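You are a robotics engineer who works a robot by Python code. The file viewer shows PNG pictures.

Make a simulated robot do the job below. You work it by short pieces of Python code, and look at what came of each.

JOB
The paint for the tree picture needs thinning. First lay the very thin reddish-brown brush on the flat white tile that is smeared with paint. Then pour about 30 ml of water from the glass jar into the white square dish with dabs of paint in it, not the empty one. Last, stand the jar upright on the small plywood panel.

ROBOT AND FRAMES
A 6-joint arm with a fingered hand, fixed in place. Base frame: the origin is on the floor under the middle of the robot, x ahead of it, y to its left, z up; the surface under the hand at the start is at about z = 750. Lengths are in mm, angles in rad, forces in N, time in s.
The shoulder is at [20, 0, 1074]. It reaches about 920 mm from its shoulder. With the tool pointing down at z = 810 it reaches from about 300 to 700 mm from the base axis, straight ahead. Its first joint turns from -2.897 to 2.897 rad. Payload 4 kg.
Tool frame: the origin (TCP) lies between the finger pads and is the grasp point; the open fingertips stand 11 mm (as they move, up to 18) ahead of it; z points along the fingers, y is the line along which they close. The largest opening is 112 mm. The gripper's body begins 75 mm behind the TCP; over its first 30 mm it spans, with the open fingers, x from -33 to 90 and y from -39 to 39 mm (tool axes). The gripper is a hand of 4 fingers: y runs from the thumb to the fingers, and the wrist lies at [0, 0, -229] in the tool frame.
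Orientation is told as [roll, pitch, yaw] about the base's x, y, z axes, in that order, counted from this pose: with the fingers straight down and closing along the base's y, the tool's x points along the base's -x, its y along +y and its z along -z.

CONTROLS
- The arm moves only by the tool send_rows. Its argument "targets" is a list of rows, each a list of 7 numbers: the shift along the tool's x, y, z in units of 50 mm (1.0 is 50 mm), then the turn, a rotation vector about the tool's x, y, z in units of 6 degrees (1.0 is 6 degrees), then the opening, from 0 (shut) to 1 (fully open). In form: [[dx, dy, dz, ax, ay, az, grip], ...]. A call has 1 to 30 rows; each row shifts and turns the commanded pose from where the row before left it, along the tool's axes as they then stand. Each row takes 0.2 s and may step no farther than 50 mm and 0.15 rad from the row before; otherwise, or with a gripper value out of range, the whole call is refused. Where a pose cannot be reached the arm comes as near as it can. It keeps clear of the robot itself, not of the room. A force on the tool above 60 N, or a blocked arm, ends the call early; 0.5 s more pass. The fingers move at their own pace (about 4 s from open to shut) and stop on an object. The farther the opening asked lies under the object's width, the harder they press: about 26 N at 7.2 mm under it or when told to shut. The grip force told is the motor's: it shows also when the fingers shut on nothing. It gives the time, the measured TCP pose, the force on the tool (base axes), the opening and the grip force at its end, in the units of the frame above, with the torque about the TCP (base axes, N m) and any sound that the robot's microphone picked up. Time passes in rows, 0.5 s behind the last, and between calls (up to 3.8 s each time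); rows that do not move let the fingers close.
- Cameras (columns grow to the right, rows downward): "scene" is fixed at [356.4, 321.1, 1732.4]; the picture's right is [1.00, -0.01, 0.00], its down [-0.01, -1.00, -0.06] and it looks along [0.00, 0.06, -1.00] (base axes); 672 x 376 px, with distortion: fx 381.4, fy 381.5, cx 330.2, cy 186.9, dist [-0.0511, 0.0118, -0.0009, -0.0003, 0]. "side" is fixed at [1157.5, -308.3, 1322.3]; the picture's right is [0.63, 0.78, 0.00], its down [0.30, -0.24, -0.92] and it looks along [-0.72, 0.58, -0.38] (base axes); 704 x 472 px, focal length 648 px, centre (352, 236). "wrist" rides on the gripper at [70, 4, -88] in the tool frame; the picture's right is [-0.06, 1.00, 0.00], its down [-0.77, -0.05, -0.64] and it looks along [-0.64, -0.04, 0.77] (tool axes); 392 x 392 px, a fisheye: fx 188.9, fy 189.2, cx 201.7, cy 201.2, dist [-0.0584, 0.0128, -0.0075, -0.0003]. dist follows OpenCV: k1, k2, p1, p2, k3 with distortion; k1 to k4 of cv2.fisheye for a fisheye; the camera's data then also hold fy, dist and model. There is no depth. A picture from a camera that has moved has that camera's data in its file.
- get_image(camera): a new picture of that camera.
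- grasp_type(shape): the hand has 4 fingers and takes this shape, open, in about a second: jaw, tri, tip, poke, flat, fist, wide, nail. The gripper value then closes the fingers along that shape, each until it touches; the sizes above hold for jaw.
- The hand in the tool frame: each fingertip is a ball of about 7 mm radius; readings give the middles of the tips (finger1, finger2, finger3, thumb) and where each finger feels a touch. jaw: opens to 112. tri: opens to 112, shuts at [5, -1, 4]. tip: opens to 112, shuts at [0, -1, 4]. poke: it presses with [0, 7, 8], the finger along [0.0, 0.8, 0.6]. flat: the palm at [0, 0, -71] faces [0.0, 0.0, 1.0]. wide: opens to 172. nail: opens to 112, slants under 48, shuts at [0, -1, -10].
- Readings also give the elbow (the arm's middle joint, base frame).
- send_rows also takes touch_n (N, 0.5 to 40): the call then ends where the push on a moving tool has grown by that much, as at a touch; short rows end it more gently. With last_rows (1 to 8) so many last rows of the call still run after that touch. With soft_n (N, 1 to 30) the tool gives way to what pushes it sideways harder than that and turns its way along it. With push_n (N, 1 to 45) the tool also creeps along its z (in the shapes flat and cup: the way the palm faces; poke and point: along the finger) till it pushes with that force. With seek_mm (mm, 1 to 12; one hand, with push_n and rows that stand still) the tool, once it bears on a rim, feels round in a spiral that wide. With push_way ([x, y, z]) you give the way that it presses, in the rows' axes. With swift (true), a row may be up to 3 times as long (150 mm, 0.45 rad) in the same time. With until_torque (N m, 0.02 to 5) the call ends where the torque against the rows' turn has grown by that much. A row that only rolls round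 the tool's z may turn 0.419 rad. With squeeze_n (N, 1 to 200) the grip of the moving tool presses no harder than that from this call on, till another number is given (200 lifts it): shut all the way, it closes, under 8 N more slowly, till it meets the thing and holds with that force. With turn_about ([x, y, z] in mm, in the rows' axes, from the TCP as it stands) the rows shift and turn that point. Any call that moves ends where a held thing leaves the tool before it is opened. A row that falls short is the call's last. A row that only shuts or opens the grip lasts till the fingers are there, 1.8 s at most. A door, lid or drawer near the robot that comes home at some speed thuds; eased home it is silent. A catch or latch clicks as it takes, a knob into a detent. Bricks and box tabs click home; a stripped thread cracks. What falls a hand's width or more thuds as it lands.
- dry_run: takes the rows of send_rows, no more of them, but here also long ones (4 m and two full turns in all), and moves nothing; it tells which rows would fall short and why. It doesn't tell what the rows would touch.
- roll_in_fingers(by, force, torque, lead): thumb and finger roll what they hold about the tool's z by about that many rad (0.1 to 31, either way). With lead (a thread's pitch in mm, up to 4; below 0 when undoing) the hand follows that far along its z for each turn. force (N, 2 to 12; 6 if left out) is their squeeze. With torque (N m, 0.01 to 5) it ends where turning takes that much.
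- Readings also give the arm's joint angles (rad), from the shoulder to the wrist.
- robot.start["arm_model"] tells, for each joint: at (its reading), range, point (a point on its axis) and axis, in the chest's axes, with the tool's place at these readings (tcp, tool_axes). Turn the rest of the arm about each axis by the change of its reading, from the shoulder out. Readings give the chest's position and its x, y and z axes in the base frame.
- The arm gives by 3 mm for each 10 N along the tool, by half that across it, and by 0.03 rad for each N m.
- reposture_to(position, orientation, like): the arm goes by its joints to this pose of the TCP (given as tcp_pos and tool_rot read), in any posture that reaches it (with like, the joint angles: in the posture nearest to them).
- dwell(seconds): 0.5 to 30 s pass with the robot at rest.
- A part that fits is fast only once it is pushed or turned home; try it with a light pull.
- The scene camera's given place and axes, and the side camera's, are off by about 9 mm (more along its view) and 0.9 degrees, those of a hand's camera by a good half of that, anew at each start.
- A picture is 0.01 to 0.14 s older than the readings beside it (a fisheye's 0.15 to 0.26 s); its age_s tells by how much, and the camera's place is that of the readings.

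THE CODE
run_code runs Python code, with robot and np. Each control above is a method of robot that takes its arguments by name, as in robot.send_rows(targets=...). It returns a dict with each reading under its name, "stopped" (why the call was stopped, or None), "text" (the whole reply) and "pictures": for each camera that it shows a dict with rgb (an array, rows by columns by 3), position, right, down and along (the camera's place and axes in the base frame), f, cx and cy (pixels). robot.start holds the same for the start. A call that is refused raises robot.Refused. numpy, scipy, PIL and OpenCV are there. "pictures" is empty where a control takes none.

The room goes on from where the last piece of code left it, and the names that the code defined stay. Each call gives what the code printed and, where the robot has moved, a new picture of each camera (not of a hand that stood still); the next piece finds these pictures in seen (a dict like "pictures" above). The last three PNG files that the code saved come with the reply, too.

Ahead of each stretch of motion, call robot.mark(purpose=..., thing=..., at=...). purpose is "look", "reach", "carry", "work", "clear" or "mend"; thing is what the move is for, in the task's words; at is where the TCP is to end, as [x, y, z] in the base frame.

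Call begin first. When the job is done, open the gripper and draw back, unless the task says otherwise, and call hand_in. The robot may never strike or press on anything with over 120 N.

Request:
begin()

```text
The code runs in /workdir/runs/start0.
clock: 0.0
tcp_pos: [330.1, 163.5, 1025.2]
tool_rot: [0.001, 0.0, 0.001]
contact_force: [0.0, 0.0, -0.4]
wrist_torque: [0.0, 0.04, -0.02]
finger_gap: 112.0
grip_force: 0.0
shape: jaw
fingertips: [[19.3, 62.6, 5.3], [0.5, 62.1, 4.8], [-19.3, 62.0, 4.6], [0.0, -64.4, 2.5]]
joint angles: [-0.489, 0.208, 0.0, 2.178, 0.0, 0.756, -1.082]
elbow: [121.3, 55.0, 1448.1]
chest position: [0.6, -0.0, 1073.5]
chest axes: [[1.0, 0.0, 0.0], [0.0, 1.0, 0.0], [0.0, 0.0, 1.0]]
at 0 s; pictures: scene, wrist, side
```

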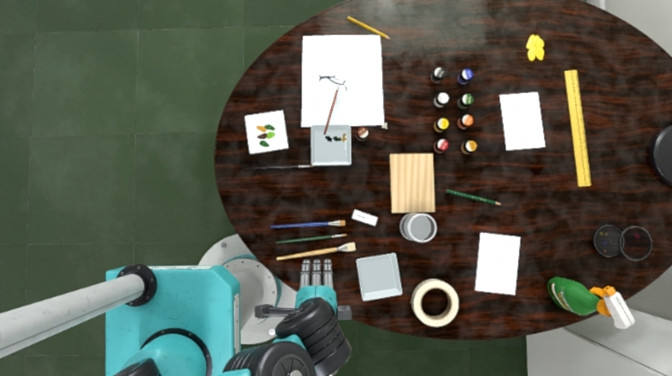

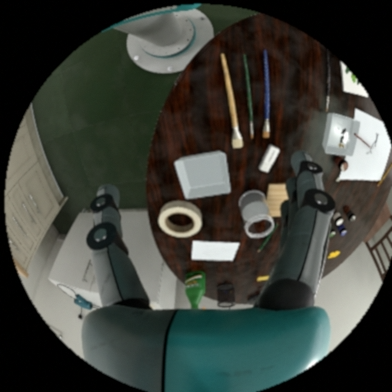

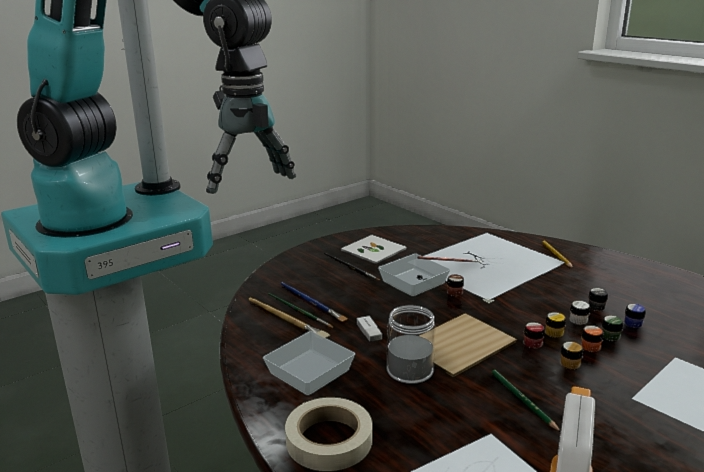

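```python
from PIL import Image
import cv2, os
S=robot.start
print(S.keys())
print(S['arm_model'])
P=S['pictures']
for k,v in P.items():
    print(k,{a:b for a,b in v.items() if a!='rgb'}, v['rgb'].shape)
def crop(pic,box,s,name):
    im=Image.fromarray(pic['rgb'] if isinstance(pic,dict) else pic).crop(box)
    im=im.resize((im.width*s,im.height*s),Image.BICUBIC); im.save(name)
crop(P['scene'],(230,60,410,190),7,'a.png')
crop(P['side'],(320,215,540,325),6,'b.png')
crop(P['side'],(340,280,530,400),7,'c.png')
```

```text
dict_keys(['stopped', 'text', 'clock', 'tcp_pos', 'tool_rot', 'contact_force', 'wrist_torque', 'finger_gap', 'grip_force', 'shape', 'fingertips', 'joint angles', 'elbow', 'chest position', 'chest axes', 'pictures', 'arm_model'])
{'at': [-0.48834, 0.20839, 0.0, 2.17835, -0.00052, 0.75503, -1.08193], 'range': [[-2.86234, 2.86234], [-1.46608, 2.05949], [0.0, 0.0], [0.03491, 2.56563], [-1.46608, 1.46608], [-2.00713, 2.00713], [-3.00197, 3.00197]], 'point': [[20.0, 0.0, -164.7], [20.0, 0.0, 0.0], [41.3, 11.3, 114.0], [123.2, 54.8, 372.4], [282.6, 139.5, 234.8], [329.6, 164.5, 178.3], [329.6, 164.5, 108.3]], 'axis': [[0.0, 0.0, -1.0], [-0.4692, 0.8831, 0.0], [0.0, 0.0, 0.0], [-0.4692, 0.8831, 0.0], [-0.6432, -0.3417, -0.6852], [-0.4695, 0.8829, 0.0004], [-0.0002, 0.0003, -1.0]], 'slides': [False, False, False, False, False, False, False], 'tcp': [329.5, 164.6, -50.4], 'tool_axes': [[-1.0, 0.0002, 0.0002], [0.0002, 1.0, 0.0003], [-0.0002, 0.0003, -1.0]]}
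scene {'position': array([ 356.4,  321.1, 1732.4]), 'right': array([ 0.9999, -0.0107,  0.    ]), 'down': array([-0.0107, -0.998 , -0.0624]), 'along': array([ 7.000e-04,  6.240e-02, -9.981e-01]), 'f': 381.4, 'cx': 330.2, 'cy': 186.9, 'fy': 381.5, 'dist': array([-0.0511,  0.0118, -0.0009, -0.0003,  0.    ]), 'model': 'radial', 'age_s': 0.082} (376, 672, 3)
wrist {'position': array([ 259.4,  169.3, 1112.2]), 'right': array([6.46e-02, 9.98e-01, 5.00e-04]), 'down': array([ 0.764 , -0.0497,  0.6433]), 'along': array([ 0.6419, -0.0411, -0.7657]), 'f': 188.9, 'cx': 201.7, 'cy': 201.2, 'fy': 189.2, 'dist': array([-0.0584,  0.0128, -0.0075, -0.0003]), 'model': 'fisheye', 'age_s': 0.197} (392, 392, 3)
side {'position': array([1157.5, -308.3, 1322.3]), 'right': array([0.6317, 0.7752, 0.    ]), 'down': array([ 0.2953, -0.2406, -0.9246]), 'along': array([-0.7168,  0.5841, -0.3809]), 'f': 648.4, 'cx': 352.0, 'cy': 236.0, 'age_s': 0.107} (472, 704, 3)
at 0 s; pictures: a.png, b.png, c.png
```

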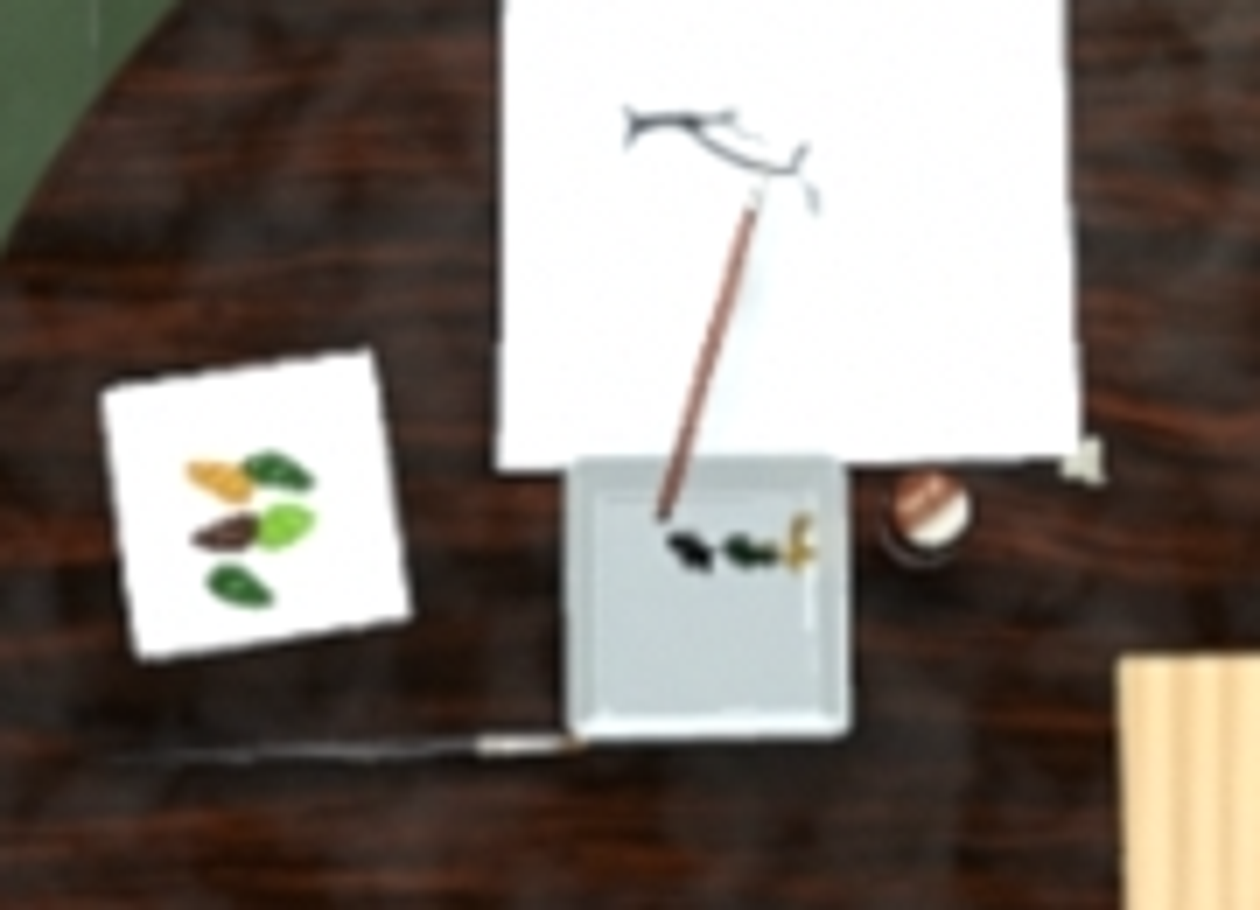

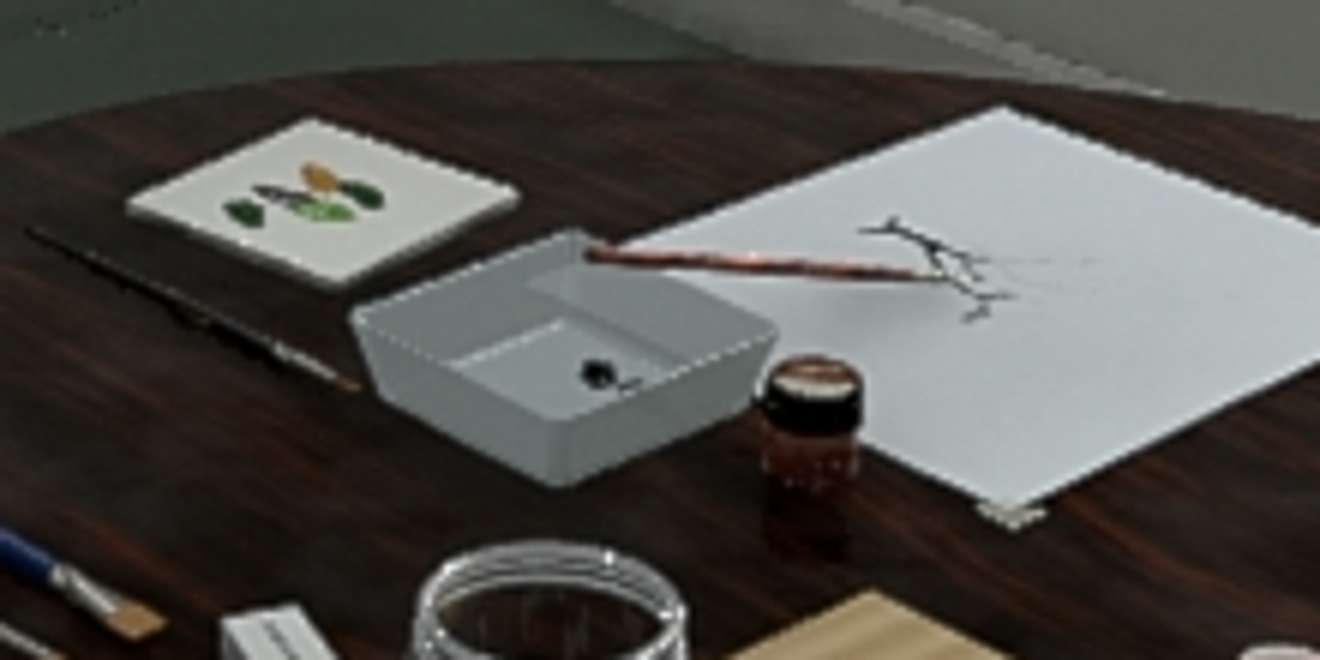

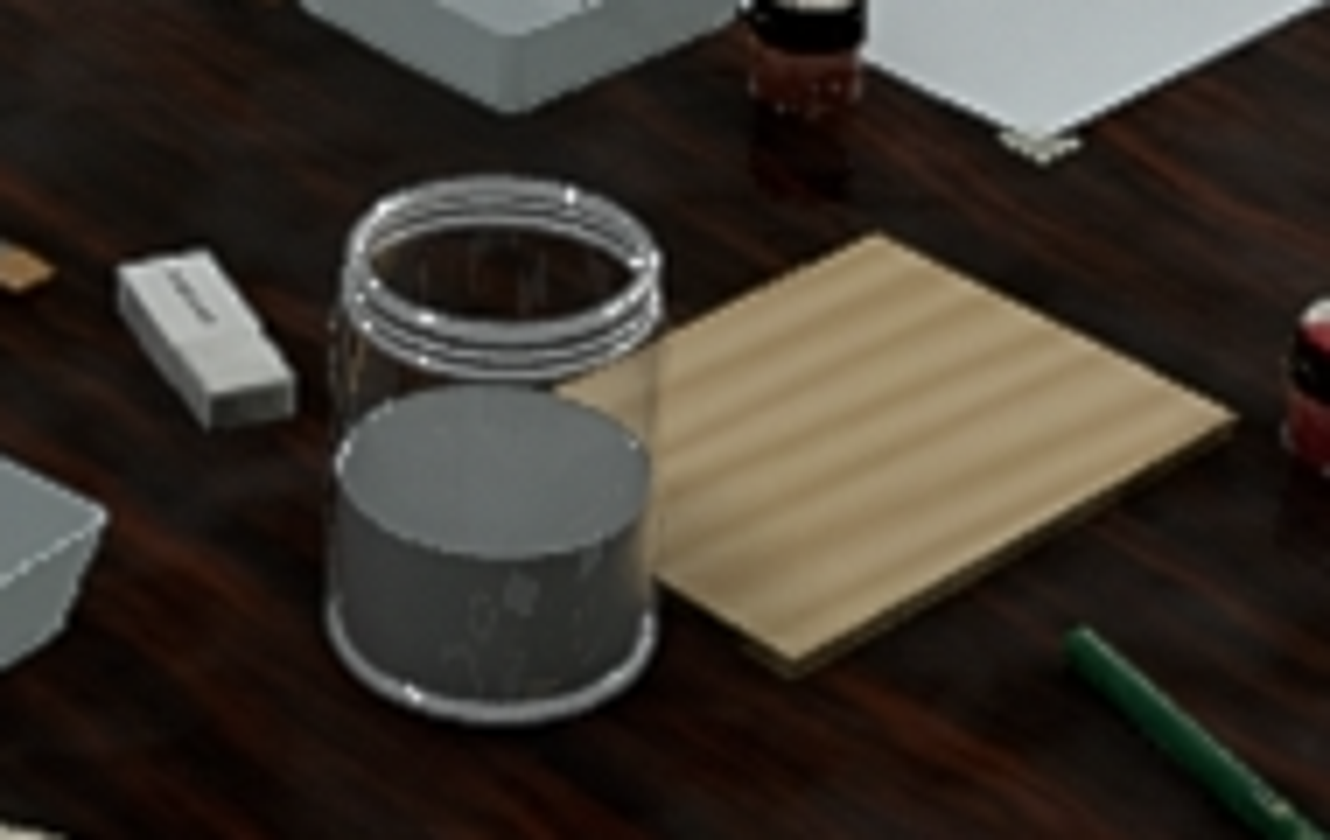

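```python
from scipy.spatial.transform import Rotation as Rot
from scipy.optimize import least_squares
def avg(cam,n=6):
    L=[robot.get_image(camera=cam)['pictures'][cam] for i in range(n)]
    p=dict(L[-1]); p['rgb']=np.mean([l['rgb'].astype(float) for l in L],0).round().astype(np.uint8)
    return p
A0={c:avg(c) for c in ['scene','side','wrist']}
def Rm(p): 
    M=np.array([p['right'],p['down'],p['along']],float)
    u,s,vt=np.linalg.svd(M); return u@vt
def proj(p,X):
    X=np.atleast_2d(np.array(X,float)); c=(X-p['position'])@Rm(p).T
    fy=p.get('fy',p['f']); m=p.get('model')
    if m=='fisheye':
        r=np.hypot(c[:,0],c[:,1]); th=np.arctan2(r,c[:,2]); k=p['dist']
        td=th*(1+k[0]*th**2+k[1]*th**4+k[2]*th**6+k[3]*th**8)
        x=c[:,0]/r*td;y=c[:,1]/r*td
    else:
        x=c[:,0]/c[:,2];y=c[:,1]/c[:,2]
        if 'dist' in p:
            k1,k2,p1,p2,k3=p['dist'];r2=x*x+y*y;f=1+k1*r2+k2*r2**2+k3*r2**3
            x,y=x*f+2*p1*x*y+p2*(r2+2*x*x),y*f+p1*(r2+2*y*y)+2*p2*x*y
    return np.c_[p['f']*x+p['cx'],fy*y+p['cy']]
def ray(p,uv):
    fy=p.get('fy',p['f']);K=np.array([[p['f'],0,p['cx']],[0,fy,p['cy']],[0,0,1.]])
    u=np.array(uv,float).reshape(1,1,2)
    if p.get('model')=='fisheye':
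        x=(uv[0]-p['cx'])/p['f'];y=(uv[1]-p['cy'])/fy;td=np.hypot(x,y);k=p['dist'];th=td
        for i in range(30): th=td/(1+k[0]*th**2+k[1]*th**4+k[2]*th**6+k[3]*th**8)
        d=np.array([x/td*np.sin(th),y/td*np.sin(th),np.cos(th)])
    else:
        n=cv2.undistortPoints(u,K,np.array(p.get('dist',np.zeros(5)),float)).ravel(); d=np.array([n[0],n[1],1])
    d=Rm(p).T@d; return d/np.linalg.norm(d)
def onz(p,uv,z):
    d=ray(p,uv); return p['position']+d*(z-p['position'][2])/d[2]
def tri(*obs):
    A=np.zeros((3,3));b=np.zeros(3)
    for p,uv in obs:
        d=ray(p,uv);M=np.eye(3)-np.outer(d,d);A+=M;b+=M@p['position']
    X=np.linalg.solve(A,b)
    return X,[np.round(proj(p,X)[0]-uv,1) for p,uv in obs]
from PIL import ImageDraw
def cropg(pic,box,s,name,pts=None,step=10,gain=1,gamma=1):
    a=pic['rgb'].astype(float)/255
    a=(np.clip(a*gain,0,1)**gamma*255).astype(np.uint8)
    im=Image.fromarray(a).crop(box); im=im.resize((im.width*s,im.height*s),Image.BICUBIC)
    d=ImageDraw.Draw(im)
    # ticks in pixel-index coordinates (pixel centre = integer)
    for x in range((box[0]//step+1)*step,box[2],step):
        X=(x-box[0]+.5)*s; d.line([X,0,X,8],fill='yellow'); d.text((X+2,8),str(x),fill='yellow')
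        for y in range((box[1]//step+1)*step,box[3],step):
            Y=(y-box[1]+.5)*s; d.point([X,Y],fill='cyan')
    for y in range((box[1]//step+1)*step,box[3],step):
        Y=(y-box[1]+.5)*s; d.line([0,Y,8,Y],fill='yellow'); d.text((10,Y-4),str(y),fill='yellow')
    if pts is not None:
        for u in pts:
            X=(u[0]-box[0]+.5)*s;Y=(u[1]-box[1]+.5)*s; d.ellipse([X-2,Y-2,X+2,Y+2],fill='red')
    im.save(name)
np.set_printoptions(precision=2,suppress=True)
cropg(A0['scene'],(230,20,450,200),6,'a.png')
cropg(A0['scene'],(260,140,540,340),5,'b.png')
cropg(A0['wrist'],(130,30,392,300),5,'c.png')
```

```text
at 0 s; pictures: a.png, b.png, c.png
```

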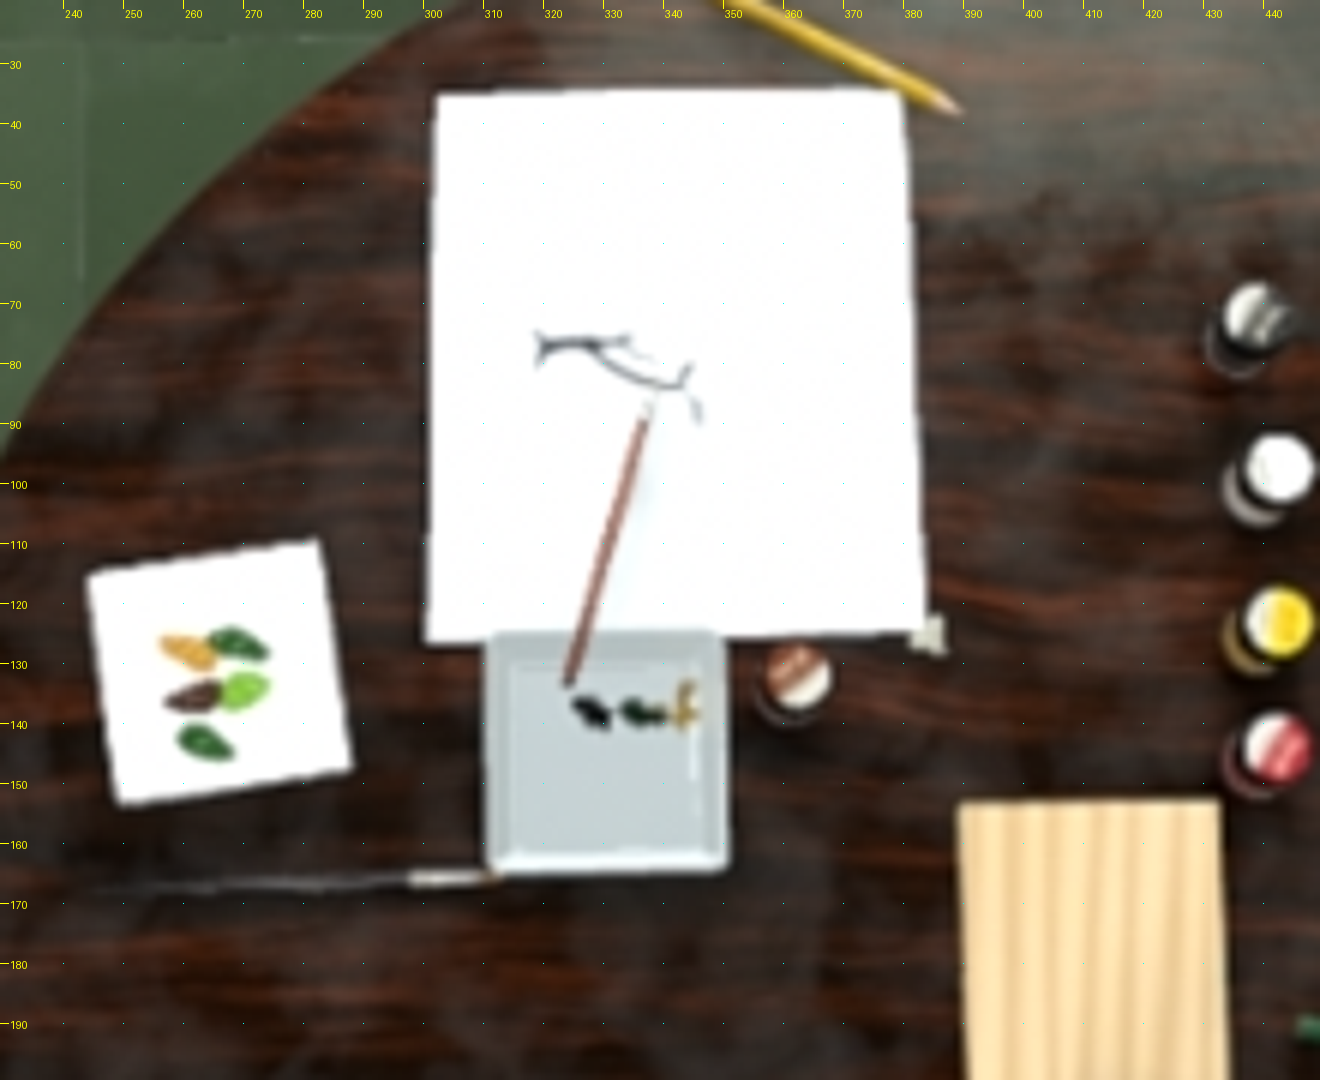

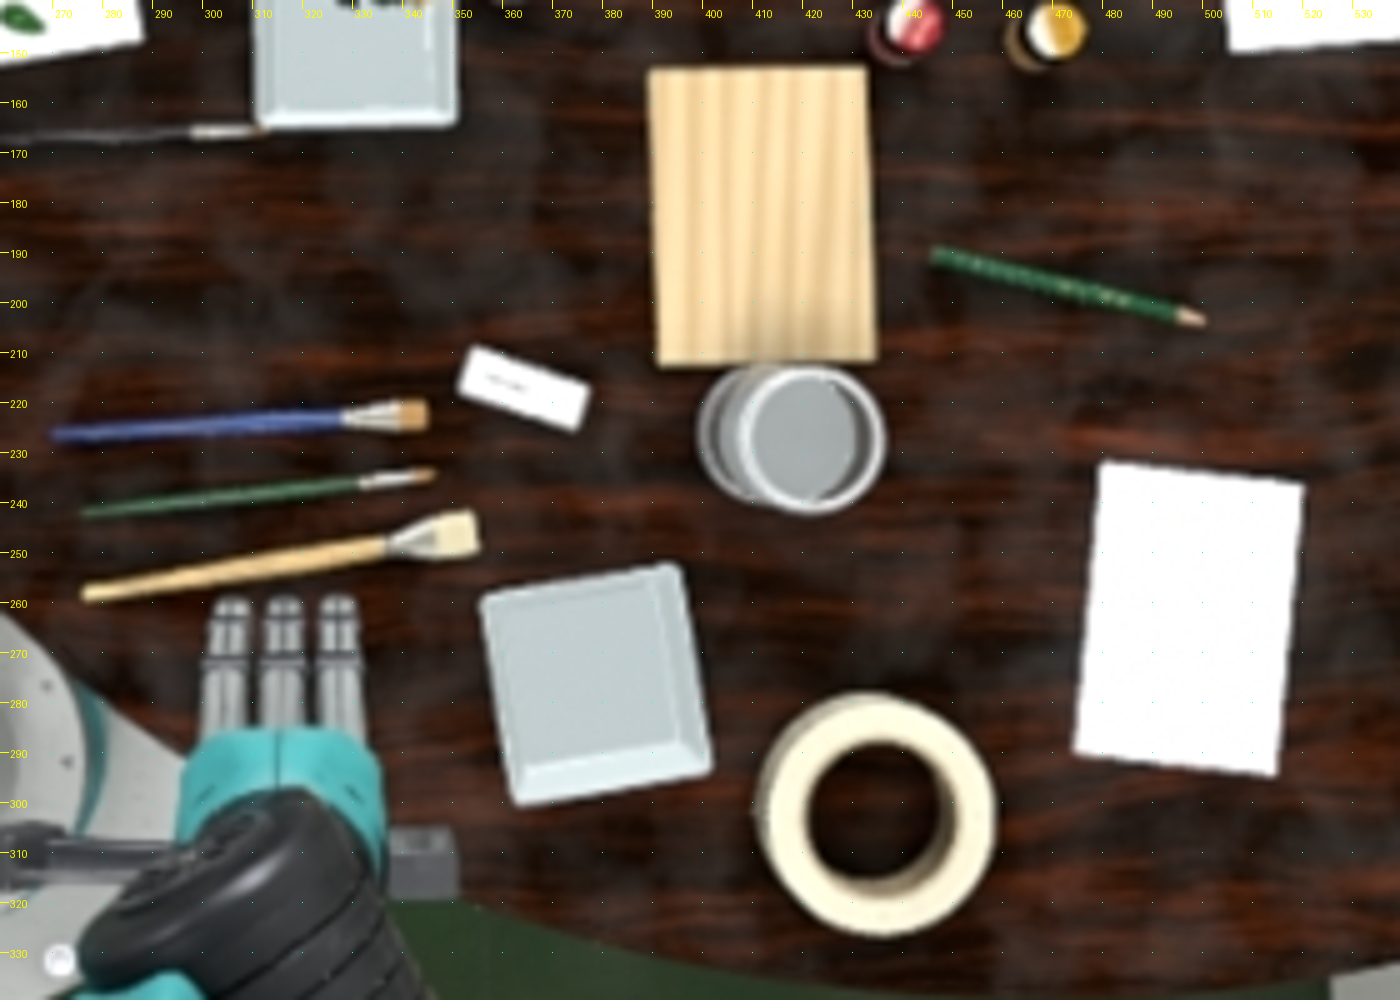

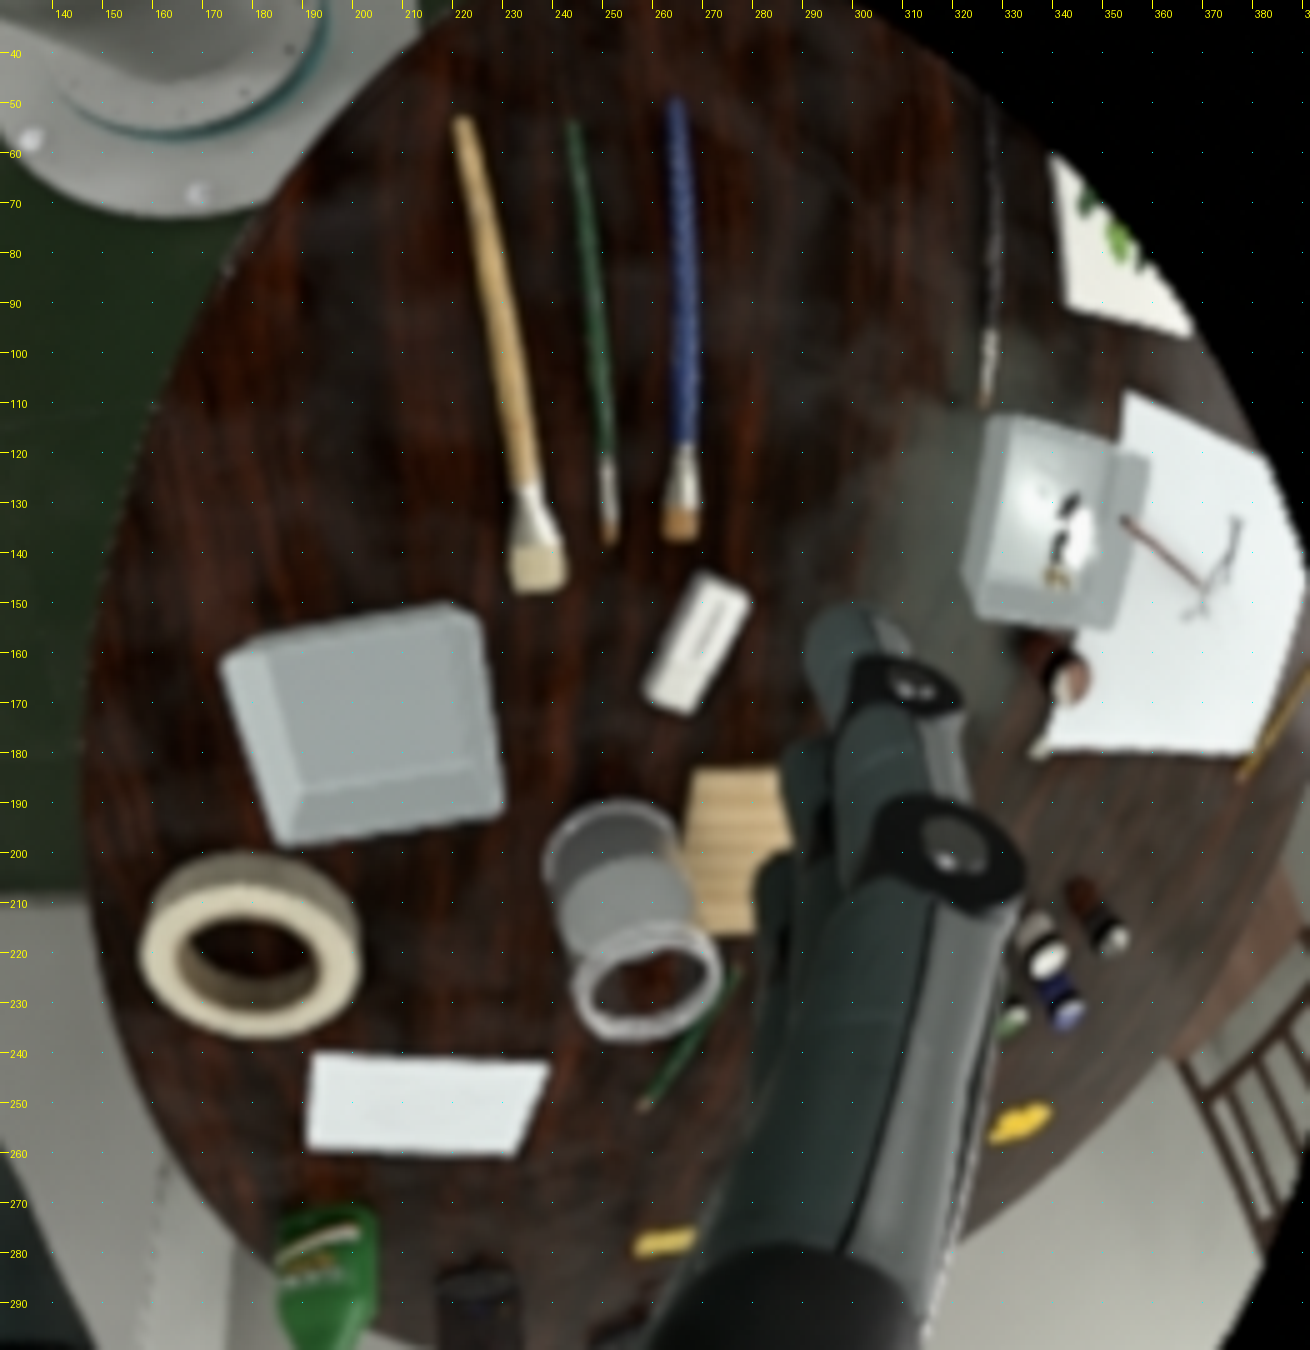

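```python
cropg(A0['side'],(230,215,480,400),5,'a.png',gamma=.8)
cropg(A0['side'],(410,215,704,472),4,'b.png',gamma=.8)
cropg(A0['side'],(180,60,320,210),7,'c.png',gamma=.7)
```

```text
at 0 s; pictures: a.png, b.png, c.png
```

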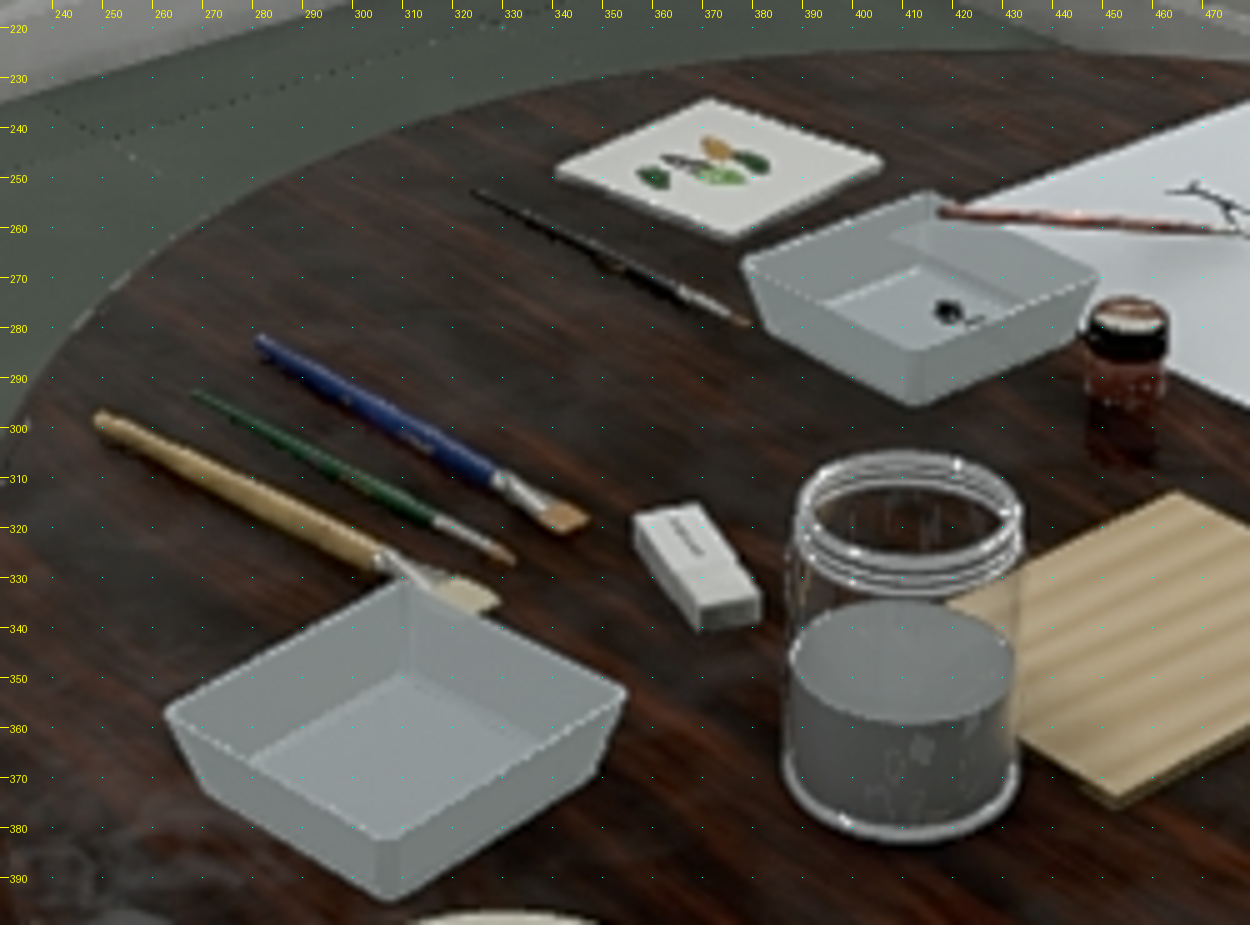

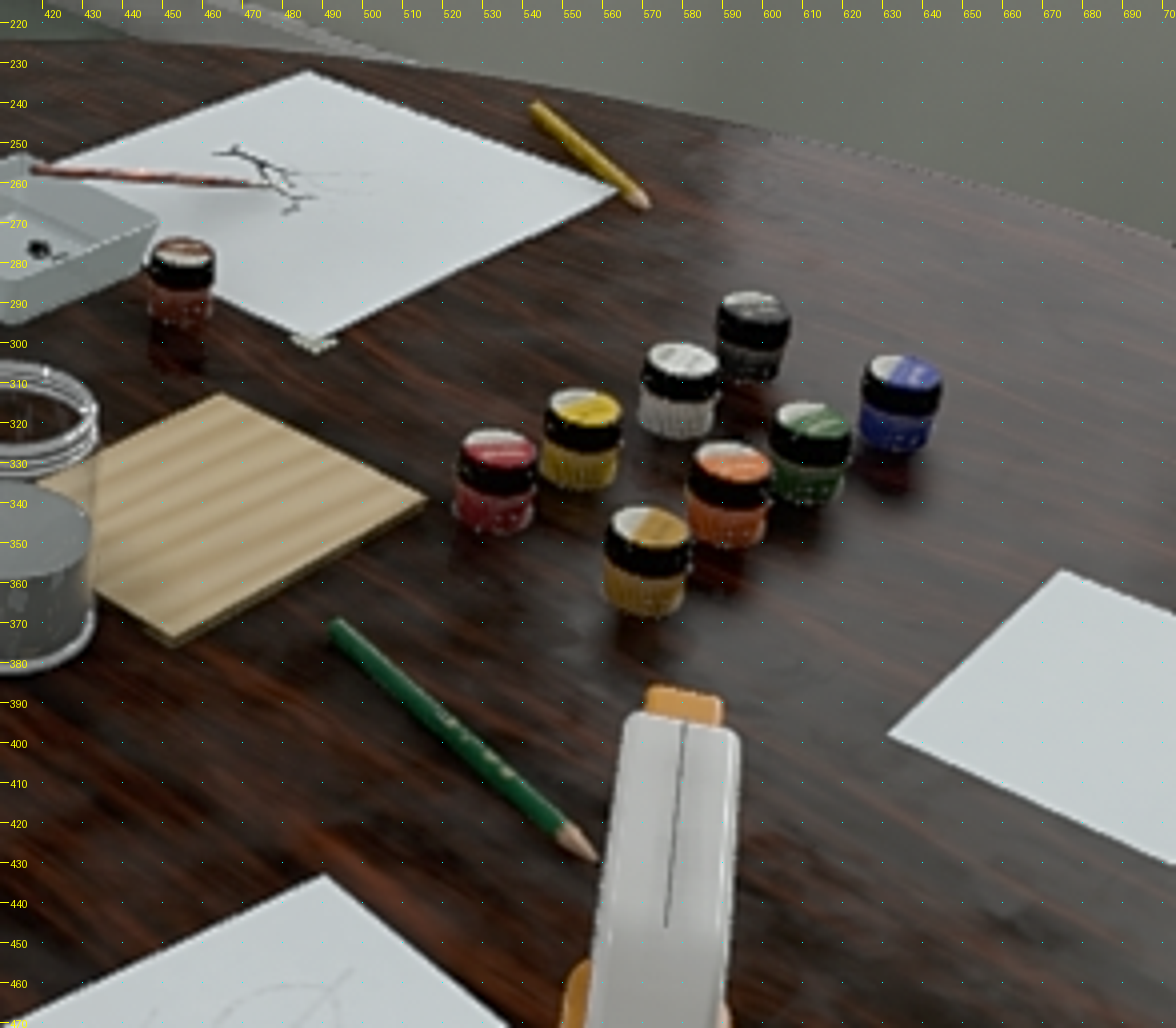

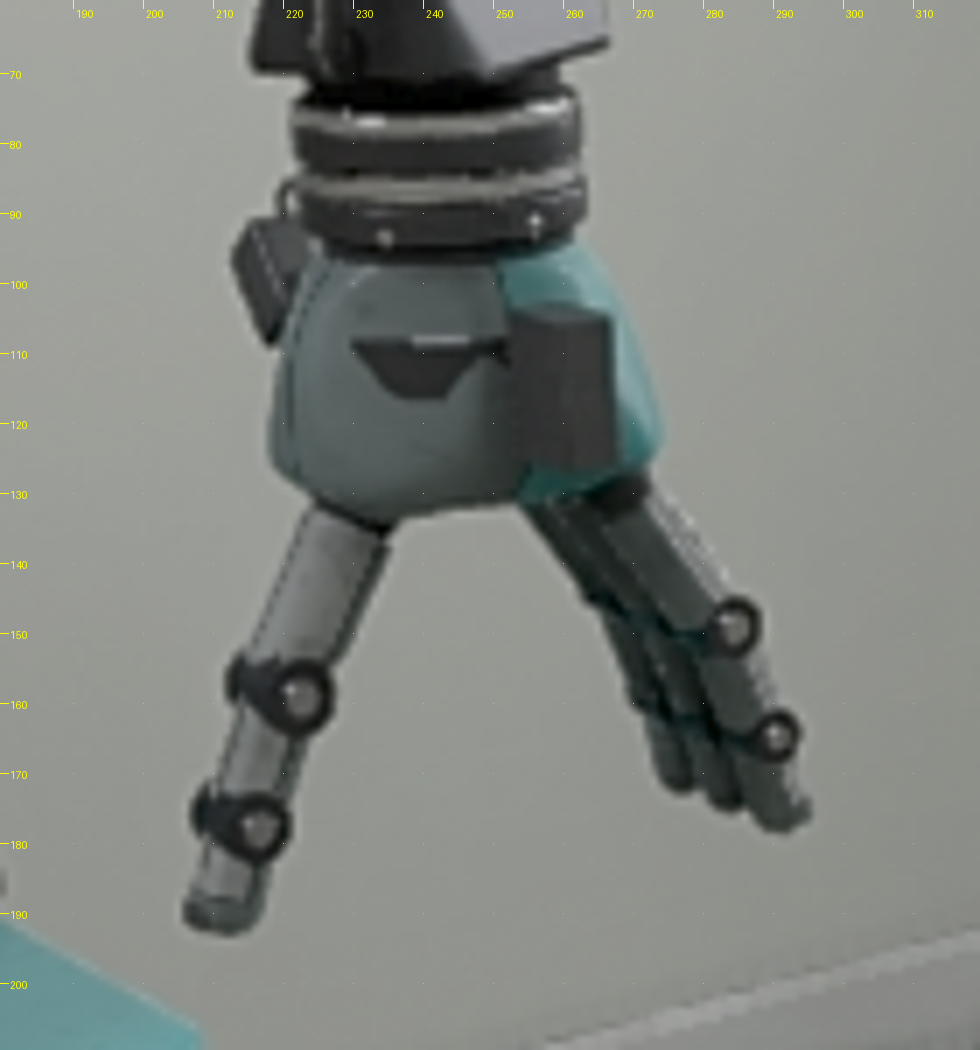

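```python
def cv(box,s): return lambda X,Y:(X/s-.5+box[0],Y/s-.5+box[1])
sa=cv((230,20),6); sb=cv((260,140),5); da=cv((230,215),5); db=cv((410,215),4); dc=cv((180,60),7); w0=cv((130,30),5)
OBS={
'papTL':{'scene':sa(438,96),'side':db(308,70)},
'papTR':{'scene':sa(902,92),'side':db(621,187),'w0':w0(1253,755)},
'papBL':{'scene':sa(426,642),'w0':w0(1126,390)},
'tileTL':{'scene':sa(87,575),'side':da(710,97)},
'tileTR':{'scene':sa(318,540),'side':da(884,160),'w0':w0(1193,338)},
'tileBR':{'scene':sa(353,768),'side':da(730,236),'w0':w0(1067,307)},
'tileBL':{'scene':sa(119,805),'side':da(555,170),'w0':w0(1051,153)},
'plyTL':{'scene':sb(648,69),'side':da(1176,490)},
'plyTR':{'scene':sb(866,67),'side':db(428,497)},
'plyBR':{'scene':sb(877,360),'side':da(1116,797)},
'plyBL':{'scene':sb(659,367),'side':da(943,601),'w0':w0(695,769)},
'gpTip':{'scene':sb(1210,322),'side':db(601,863),'w0':w0(639,1111)},
'p2TL':{'scene':sb(1100,462),'side':db(325,873),'w0':w0(550,1063)},
'p2BL':{'scene':sb(1074,751),'w0':w0(313,1052)},
'p2BR':{'scene':sb(1277,775),'w0':w0(306,1149)},
'p2TR':{'scene':sb(1303,485),'w0':w0(515,1157)},
'p3BL':{'scene':sb(1230,52),'side':db(887,734)},
'blueE':{'scene':sb(52,434),'side':da(258,341),'w0':w0(677,97)},
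'greenE':{'scene':sb(82,514),'side':da(192,393),'w0':w0(573,121)},
'greenT':{'scene':sb(436,473),'side':da(516,563),'w0':w0(611,545)},
'tanE':{'scene':sb(82,594),'side':da(97,417),'w0':w0(463,117)},
'ypTip':{'scene':sa(963,113),'side':db(651,209),'w0':w0(1240,782)},
'brE':{'scene':sa(568,686),'side':da(939,211),'w0':w0(1122,520)},
}
def R_of(rpy): return Rot.from_euler('xyz',rpy).as_matrix()@np.diag([-1.,1,-1])
CAM={'scene':A0['scene'],'side':A0['side'],'w0':A0['wrist']}
for k,o in OBS.items():
    X,e=tri(*[(CAM[c],u) for c,u in o.items()]); print(k,X,e)
R0=R_of(S['tool_rot']); tips0=np.array(S['tcp_pos'])+np.array(S['fingertips'])@R0.T
print(tips0)
for c in CAM: print(c,proj(CAM[c],tips0))
cropg(A0['side'],(190,140,310,210),10,'a.png',gamma=.7,pts=proj(CAM['side'],tips0))
cropg(A0['scene'],(290,245,345,295),16,'b.png',pts=proj(CAM['scene'],tips0))
cropg(A0['wrist'],(70,130,350,260),5,'c.png',gamma=.7,pts=proj(CAM['w0'],tips0))
```

```text
papTL [292.66 781.95 770.93] [array([ 1.4, -1.6]), array([-2.4,  0.5])]
papTR [497.32 781.33 766.13] [array([ 2.1, -0.6]), array([-2.9,  2.8]), array([1.4, 0.2])]
papBL [284.8  539.36 755.24] [array([1.2, 0.2]), array([ 0.4, -1. ])]
tileTL [141.44 570.13 774.09] [array([ 1.1, -1.4]), array([-2. ,  0.1])]
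tileTR [240.76 582.96 769.88] [array([ 1.6, -0.5]), array([-2.1,  1.5]), array([ 1.3, -0. ])]
tileBR [254.62 483.68 767.79] [array([ 1.3, -0.2]), array([-2.1,  1.6]), array([1.9, 0.1])]
tileBL [166.85 466.57 773.76] [array([5.5, 0.4]), array([-0.4,  0.8]), array([ 1.4, -4.6])]
plyTL [510.33 467.81 769.22] [array([ 0.9, -0.9]), array([-1.8,  0.3])]
plyTR [621.94 467.4  769.29] [array([ 0.8, -0.8]), array([-1.7,  0.3])]
plyBR [623.01 317.29 767.85] [array([ 0.5, -0.5]), array([-1.2,  0.1])]
plyBL [515.32 322.49 770.83] [array([ 1.9, -3.4]), array([-14.1,   6.5]), array([4.9, 4.5])]
gpTip [796.31 331.64 761.63] [array([-0.2,  0.6]), array([-2.5,  3.3]), array([1.6, 1. ])]
p2TL [738.23 262.45 757.1 ] [array([-0.3, -0.1]), array([-3.1,  2.9]), array([1.3, 1.2])]
p2BL [727.87 110.38 740.71] [array([0.1, 0.7]), array([ 0.5, -0.1])]
p2BR [831.33  95.99 748.27] [array([0.2, 1.2]), array([ 0.8, -0.2])]
p2TR [847.82 245.69 753.16] [array([0.4, 1. ]), array([ 0.7, -0.3])]
p3BL [815.93 474.97 761.03] [array([ 1. , -0.8]), array([-2.2,  0.5])]
blueE [206.09 286.1  767.01] [array([ 0.9, -1.1]), array([-2.4,  0.1]), array([0.7, 0.2])]
greenE [220.94 246.54 764.16] [array([ 1. , -1.5]), array([-2.6, -0.2]), array([0.2, 0.1])]
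greenT [397.67 263.37 763.41] [array([ 0.1, -0.7]), array([-2.6,  0.9]), array([1.1, 1.1])]
tanE [221.15 206.69 767.67] [array([ 1. , -1.4]), array([-2.3, -0.3]), array([-0.1, -0. ])]
ypTip [521.43 772.38 766.78] [array([ 1.2, -1. ]), array([-2.6,  2.1]), array([0.7, 0.4])]
brE [346.16 510.71 801.99] [array([ 1.1, -0.1]), array([-2.2,  2.2]), array([2.1, 0.6])]
[[ 310.74  226.09 1019.96]
 [ 329.54  225.6  1020.46]
 [ 349.34  225.52 1020.66]
 [ 330.16   99.1  1022.64]]
scene [[306.1  262.32]
 [316.24 262.52]
 [326.93 262.46]
 [317.18 331.87]]
side [[276.37 173.89]
 [282.64 176.35]
 [289.68 179.16]
 [210.12 191.24]]
w0 [[299.62 163.67]
 [293.4  188.75]
 [287.11 210.93]
 [106.58 201.12]]
at 0 s; pictures: a.png, b.png, c.png
```

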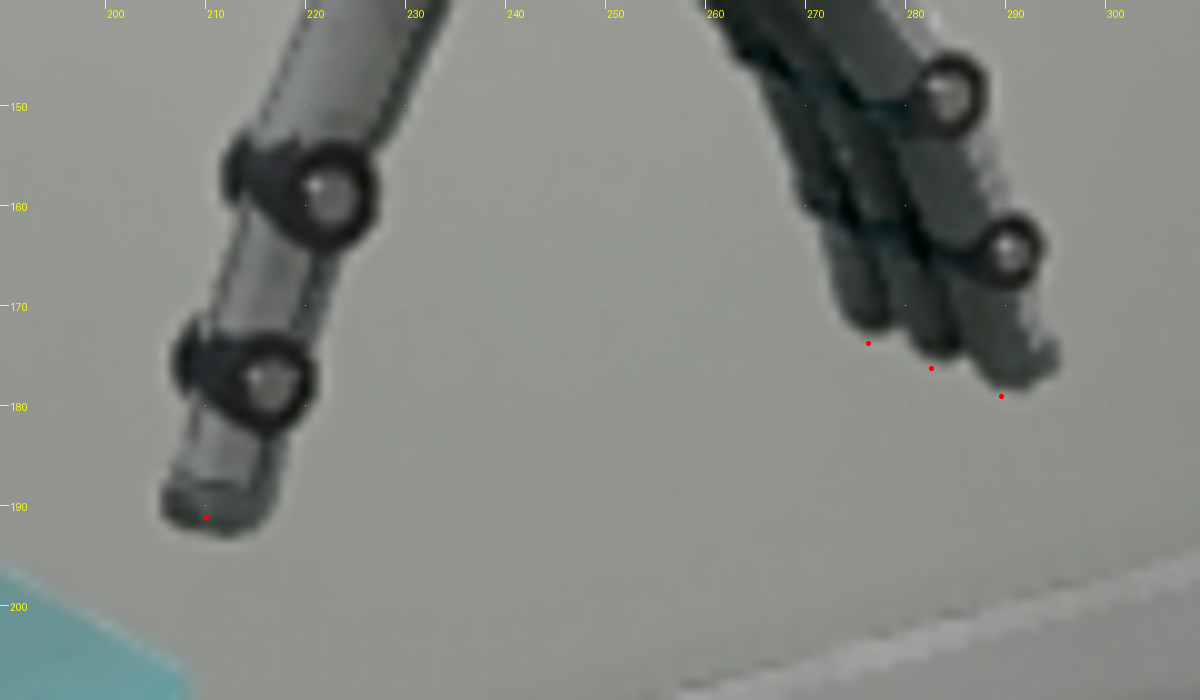

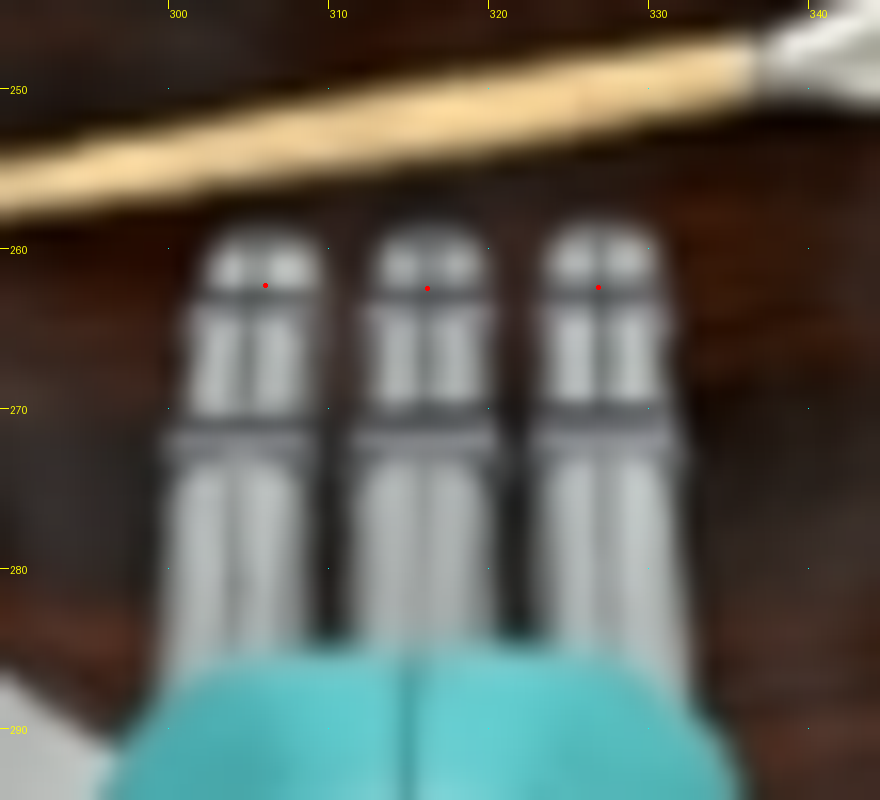

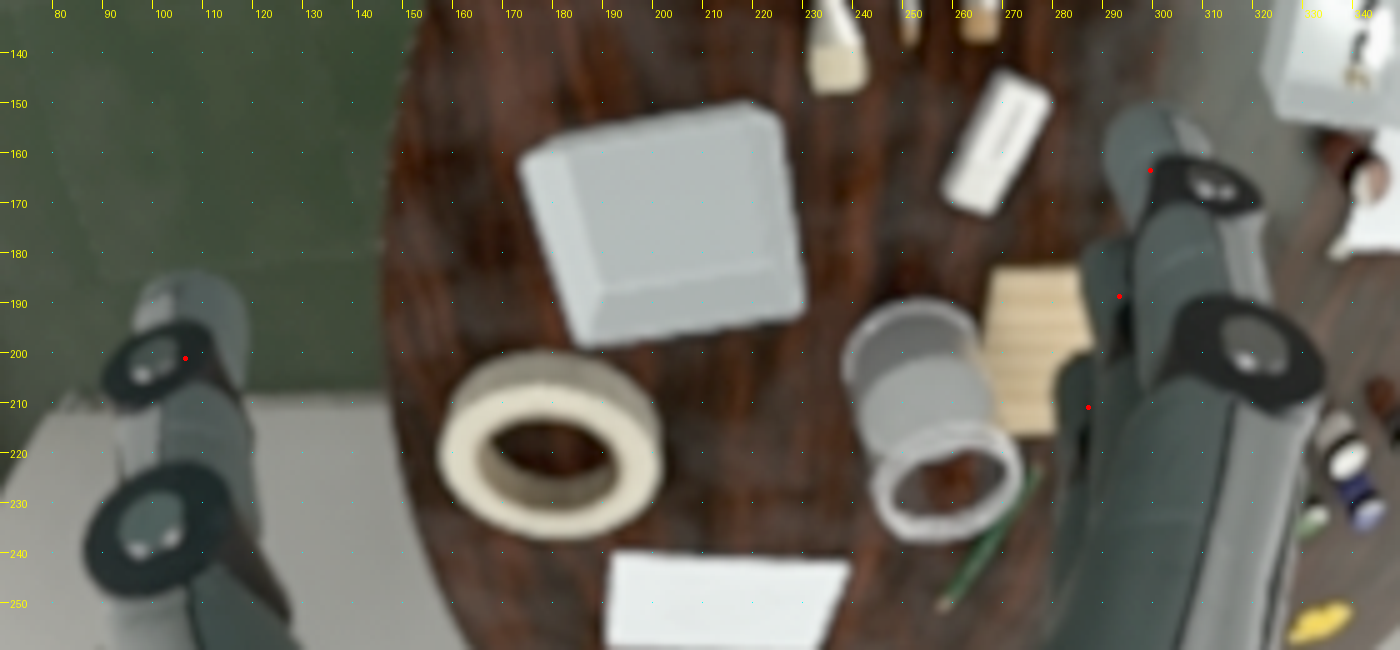

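```python
del OBS['plyBL']['side']; del OBS['tileBL']['w0']
FIX=[('side',tips0[0],(276.8,169.2),1.0),('side',tips0[1],(283.5,171.8),1.0),('side',tips0[2],(290.8,174.5),1.0),('side',tips0[3],(211.5,188.0),1.2),
('scene',tips0[0],(305.9,262.3),.8),('scene',tips0[1],(316.3,262.1),.8),('scene',tips0[2],(327,262),.8),
('w0',tips0[0],(299.5,160.5),2.5),('w0',tips0[3],(108,195),3)]
FLAT={'papTL':0,'papTR':0,'papBL':0,'p2TL':0,'p2BL':0,'p2BR':0,'p2TR':0,'p3BL':0,'gpTip':3.5,'ypTip':3.5}
GROUP=[['tileTL','tileTR','tileBR','tileBL'],['plyTL','plyTR','plyBR','plyBL']]
def corr(p,d):
    q=dict(p); M=Rm(p); q['position']=np.array(p['position'])+M.T@d[:3]
    M2=Rot.from_rotvec(d[3:6]).as_matrix().T@M
    q['right'],q['down'],q['along']=M2; return q
def kind(c): return 0 if c.startswith('scene') else 1 if c.startswith('side') else 2
ZT=(750,4)
def BA(verbose=True):
    global D,PT,C,zt
    names=list(OBS)
    X0=np.concatenate([tri(*[(CAM[c],u) for c,u in OBS[k].items()])[0] for k in names])
    def f(v):
        d=v[:18].reshape(3,6);z=v[18];X=dict(zip(names,v[19:].reshape(-1,3)))
        cs={c:corr(CAM[c],d[kind(c)]) for c in CAM}; r=[]
        for k in names:
            for c,u in OBS[k].items(): r+=list((proj(cs[c],X[k])[0]-u)/.5)
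        for c,x,u,s in FIX: r+=list((proj(cs[c],x)[0]-u)/s)
        for k,h in FLAT.items(): r.append((X[k][2]-z-h)/.5)
        for g in GROUP:
            m=np.mean([X[k][2] for k in g]); r+=[(X[k][2]-m)/.3 for k in g]
        r.append((z-ZT[0])/ZT[1])
        for i,s in enumerate([1,1,.55]): r+=list(d[i]/(s*np.array([5,5,9,.009,.009,.009])))
        return np.array(r)
    sol=least_squares(f,np.r_[np.zeros(18),750,X0],loss='soft_l1',f_scale=1.5,x_scale='jac')
    v=sol.x;D=v[:18].reshape(3,6);zt=v[18];PT=dict(zip(names,v[19:].reshape(-1,3)))
    C={c:corr(CAM[c],D[kind(c)]) for c in CAM}
    print('cost',sol.cost,'zt',zt); print(D[:,:3],np.degrees(D[:,3:]))
    if verbose:
        for k in names: print(k,PT[k],[tuple(np.round(proj(C[c],PT[k])[0]-u,1).tolist()) for c,u in OBS[k].items()])
        for c,x,u,s in FIX: print(c,proj(C[c],x)[0]-u)
BA()
cropg(A0['side'],(405,240,495,280),14,'a.png',gamma=.9)
cropg(A0['scene'],(305,70,355,145),14,'b.png',gamma=2)
cropg(A0['side'],(375,295,445,390),12,'c.png',gamma=.7)
```

```text
cost 19.47015311121076 zt 750.9429435665955
[[-2.87  5.27  4.88]
 [-0.09 -2.16 -6.08]
 [-0.3   2.73 -0.19]] [[ 0.31  0.36  0.64]
 [-0.63 -0.12  0.78]
 [ 0.09 -0.11 -0.5 ]]
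papTL [295.23 786.68 751.07] [(-0.2, -0.0), (0.1, 0.4)]
papTR [501.44 785.42 751.16] [(0.0, -0.3), (-0.0, 0.4), (-0.3, -0.3)]
papBL [286.91 540.62 750.89] [(0.1, 0.2), (0.3, -0.0)]
tileTL [140.9  572.79 756.75] [(-0.1, -0.1), (-0.0, 0.4)]
tileTR [241.3  585.7  756.73] [(0.0, -0.1), (0.2, -0.1), (-0.5, -0.2)]
tileBR [255.12 484.85 756.67] [(0.1, 0.3), (0.1, -0.1), (0.3, -0.1)]
tileBL [154.94 472.01 756.67] [(0.2, -0.0), (-0.1, -0.3)]
plyTL [513.88 465.15 756.71] [(0.1, 0.0), (-0.0, -0.1)]
plyTR [626.3  463.9  756.75] [(-0.1, 0.0), (0.1, 0.1)]
plyBR [625.6  312.85 756.76] [(-0.2, 0.1), (0.1, 0.1)]
plyBL [513.64 312.26 756.71] [(-0.3, 0.0), (0.0, 0.3)]
gpTip [800.46 328.14 754.54] [(-0.4, 0.1), (0.1, 0.1), (0.1, 0.1)]
p2TL [742.22 258.8  750.91] [(0.1, -0.4), (-0.2, 0.0), (-0.1, 0.3)]
p2BL [721.72 110.49 750.85] [(-0.3, 0.3), (0.4, 0.5)]
p2BR [828.22  94.81 751.  ] [(0.2, 0.2), (0.3, -0.5)]
p2TR [848.78 243.15 751.03] [(0.2, -0.1), (-0.1, -0.7)]
p3BL [822.51 468.79 750.72] [(0.4, 0.2), (-0.0, -0.3)]
blueE [204.89 285.72 755.39] [(-0.1, -0.2), (-0.1, -0.0), (-0.1, 0.2)]
greenE [219.99 245.6  752.85] [(0.3, -0.5), (-0.2, -0.1), (-0.1, -0.0)]
greenT [399.63 261.19 754.7 ] [(0.1, -0.0), (-0.0, -0.0), (-0.0, -0.0)]
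tanE [220.27 204.9  757.09] [(0.4, -0.2), (-0.0, -0.0), (-0.1, -0.3)]
ypTip [526.91 773.04 754.25] [(-0.3, 0.0), (0.0, -0.6), (-1.1, 0.5)]
brE [347.95 511.66 791.69] [(-0.0, 0.1), (-0.0, 0.1), (0.3, 0.0)]
side [0.49 0.21]
side [ 0.07 -0.  ]
side [-0.19  0.03]
side [ 0.27 -0.27]
scene [0.02 0.09]
scene [-0.15  0.36]
scene [-0.08  0.28]
w0 [0.7  0.07]
w0 [-0.54  1.6 ]
at 0 s; pictures: a.png, b.png, c.png
```

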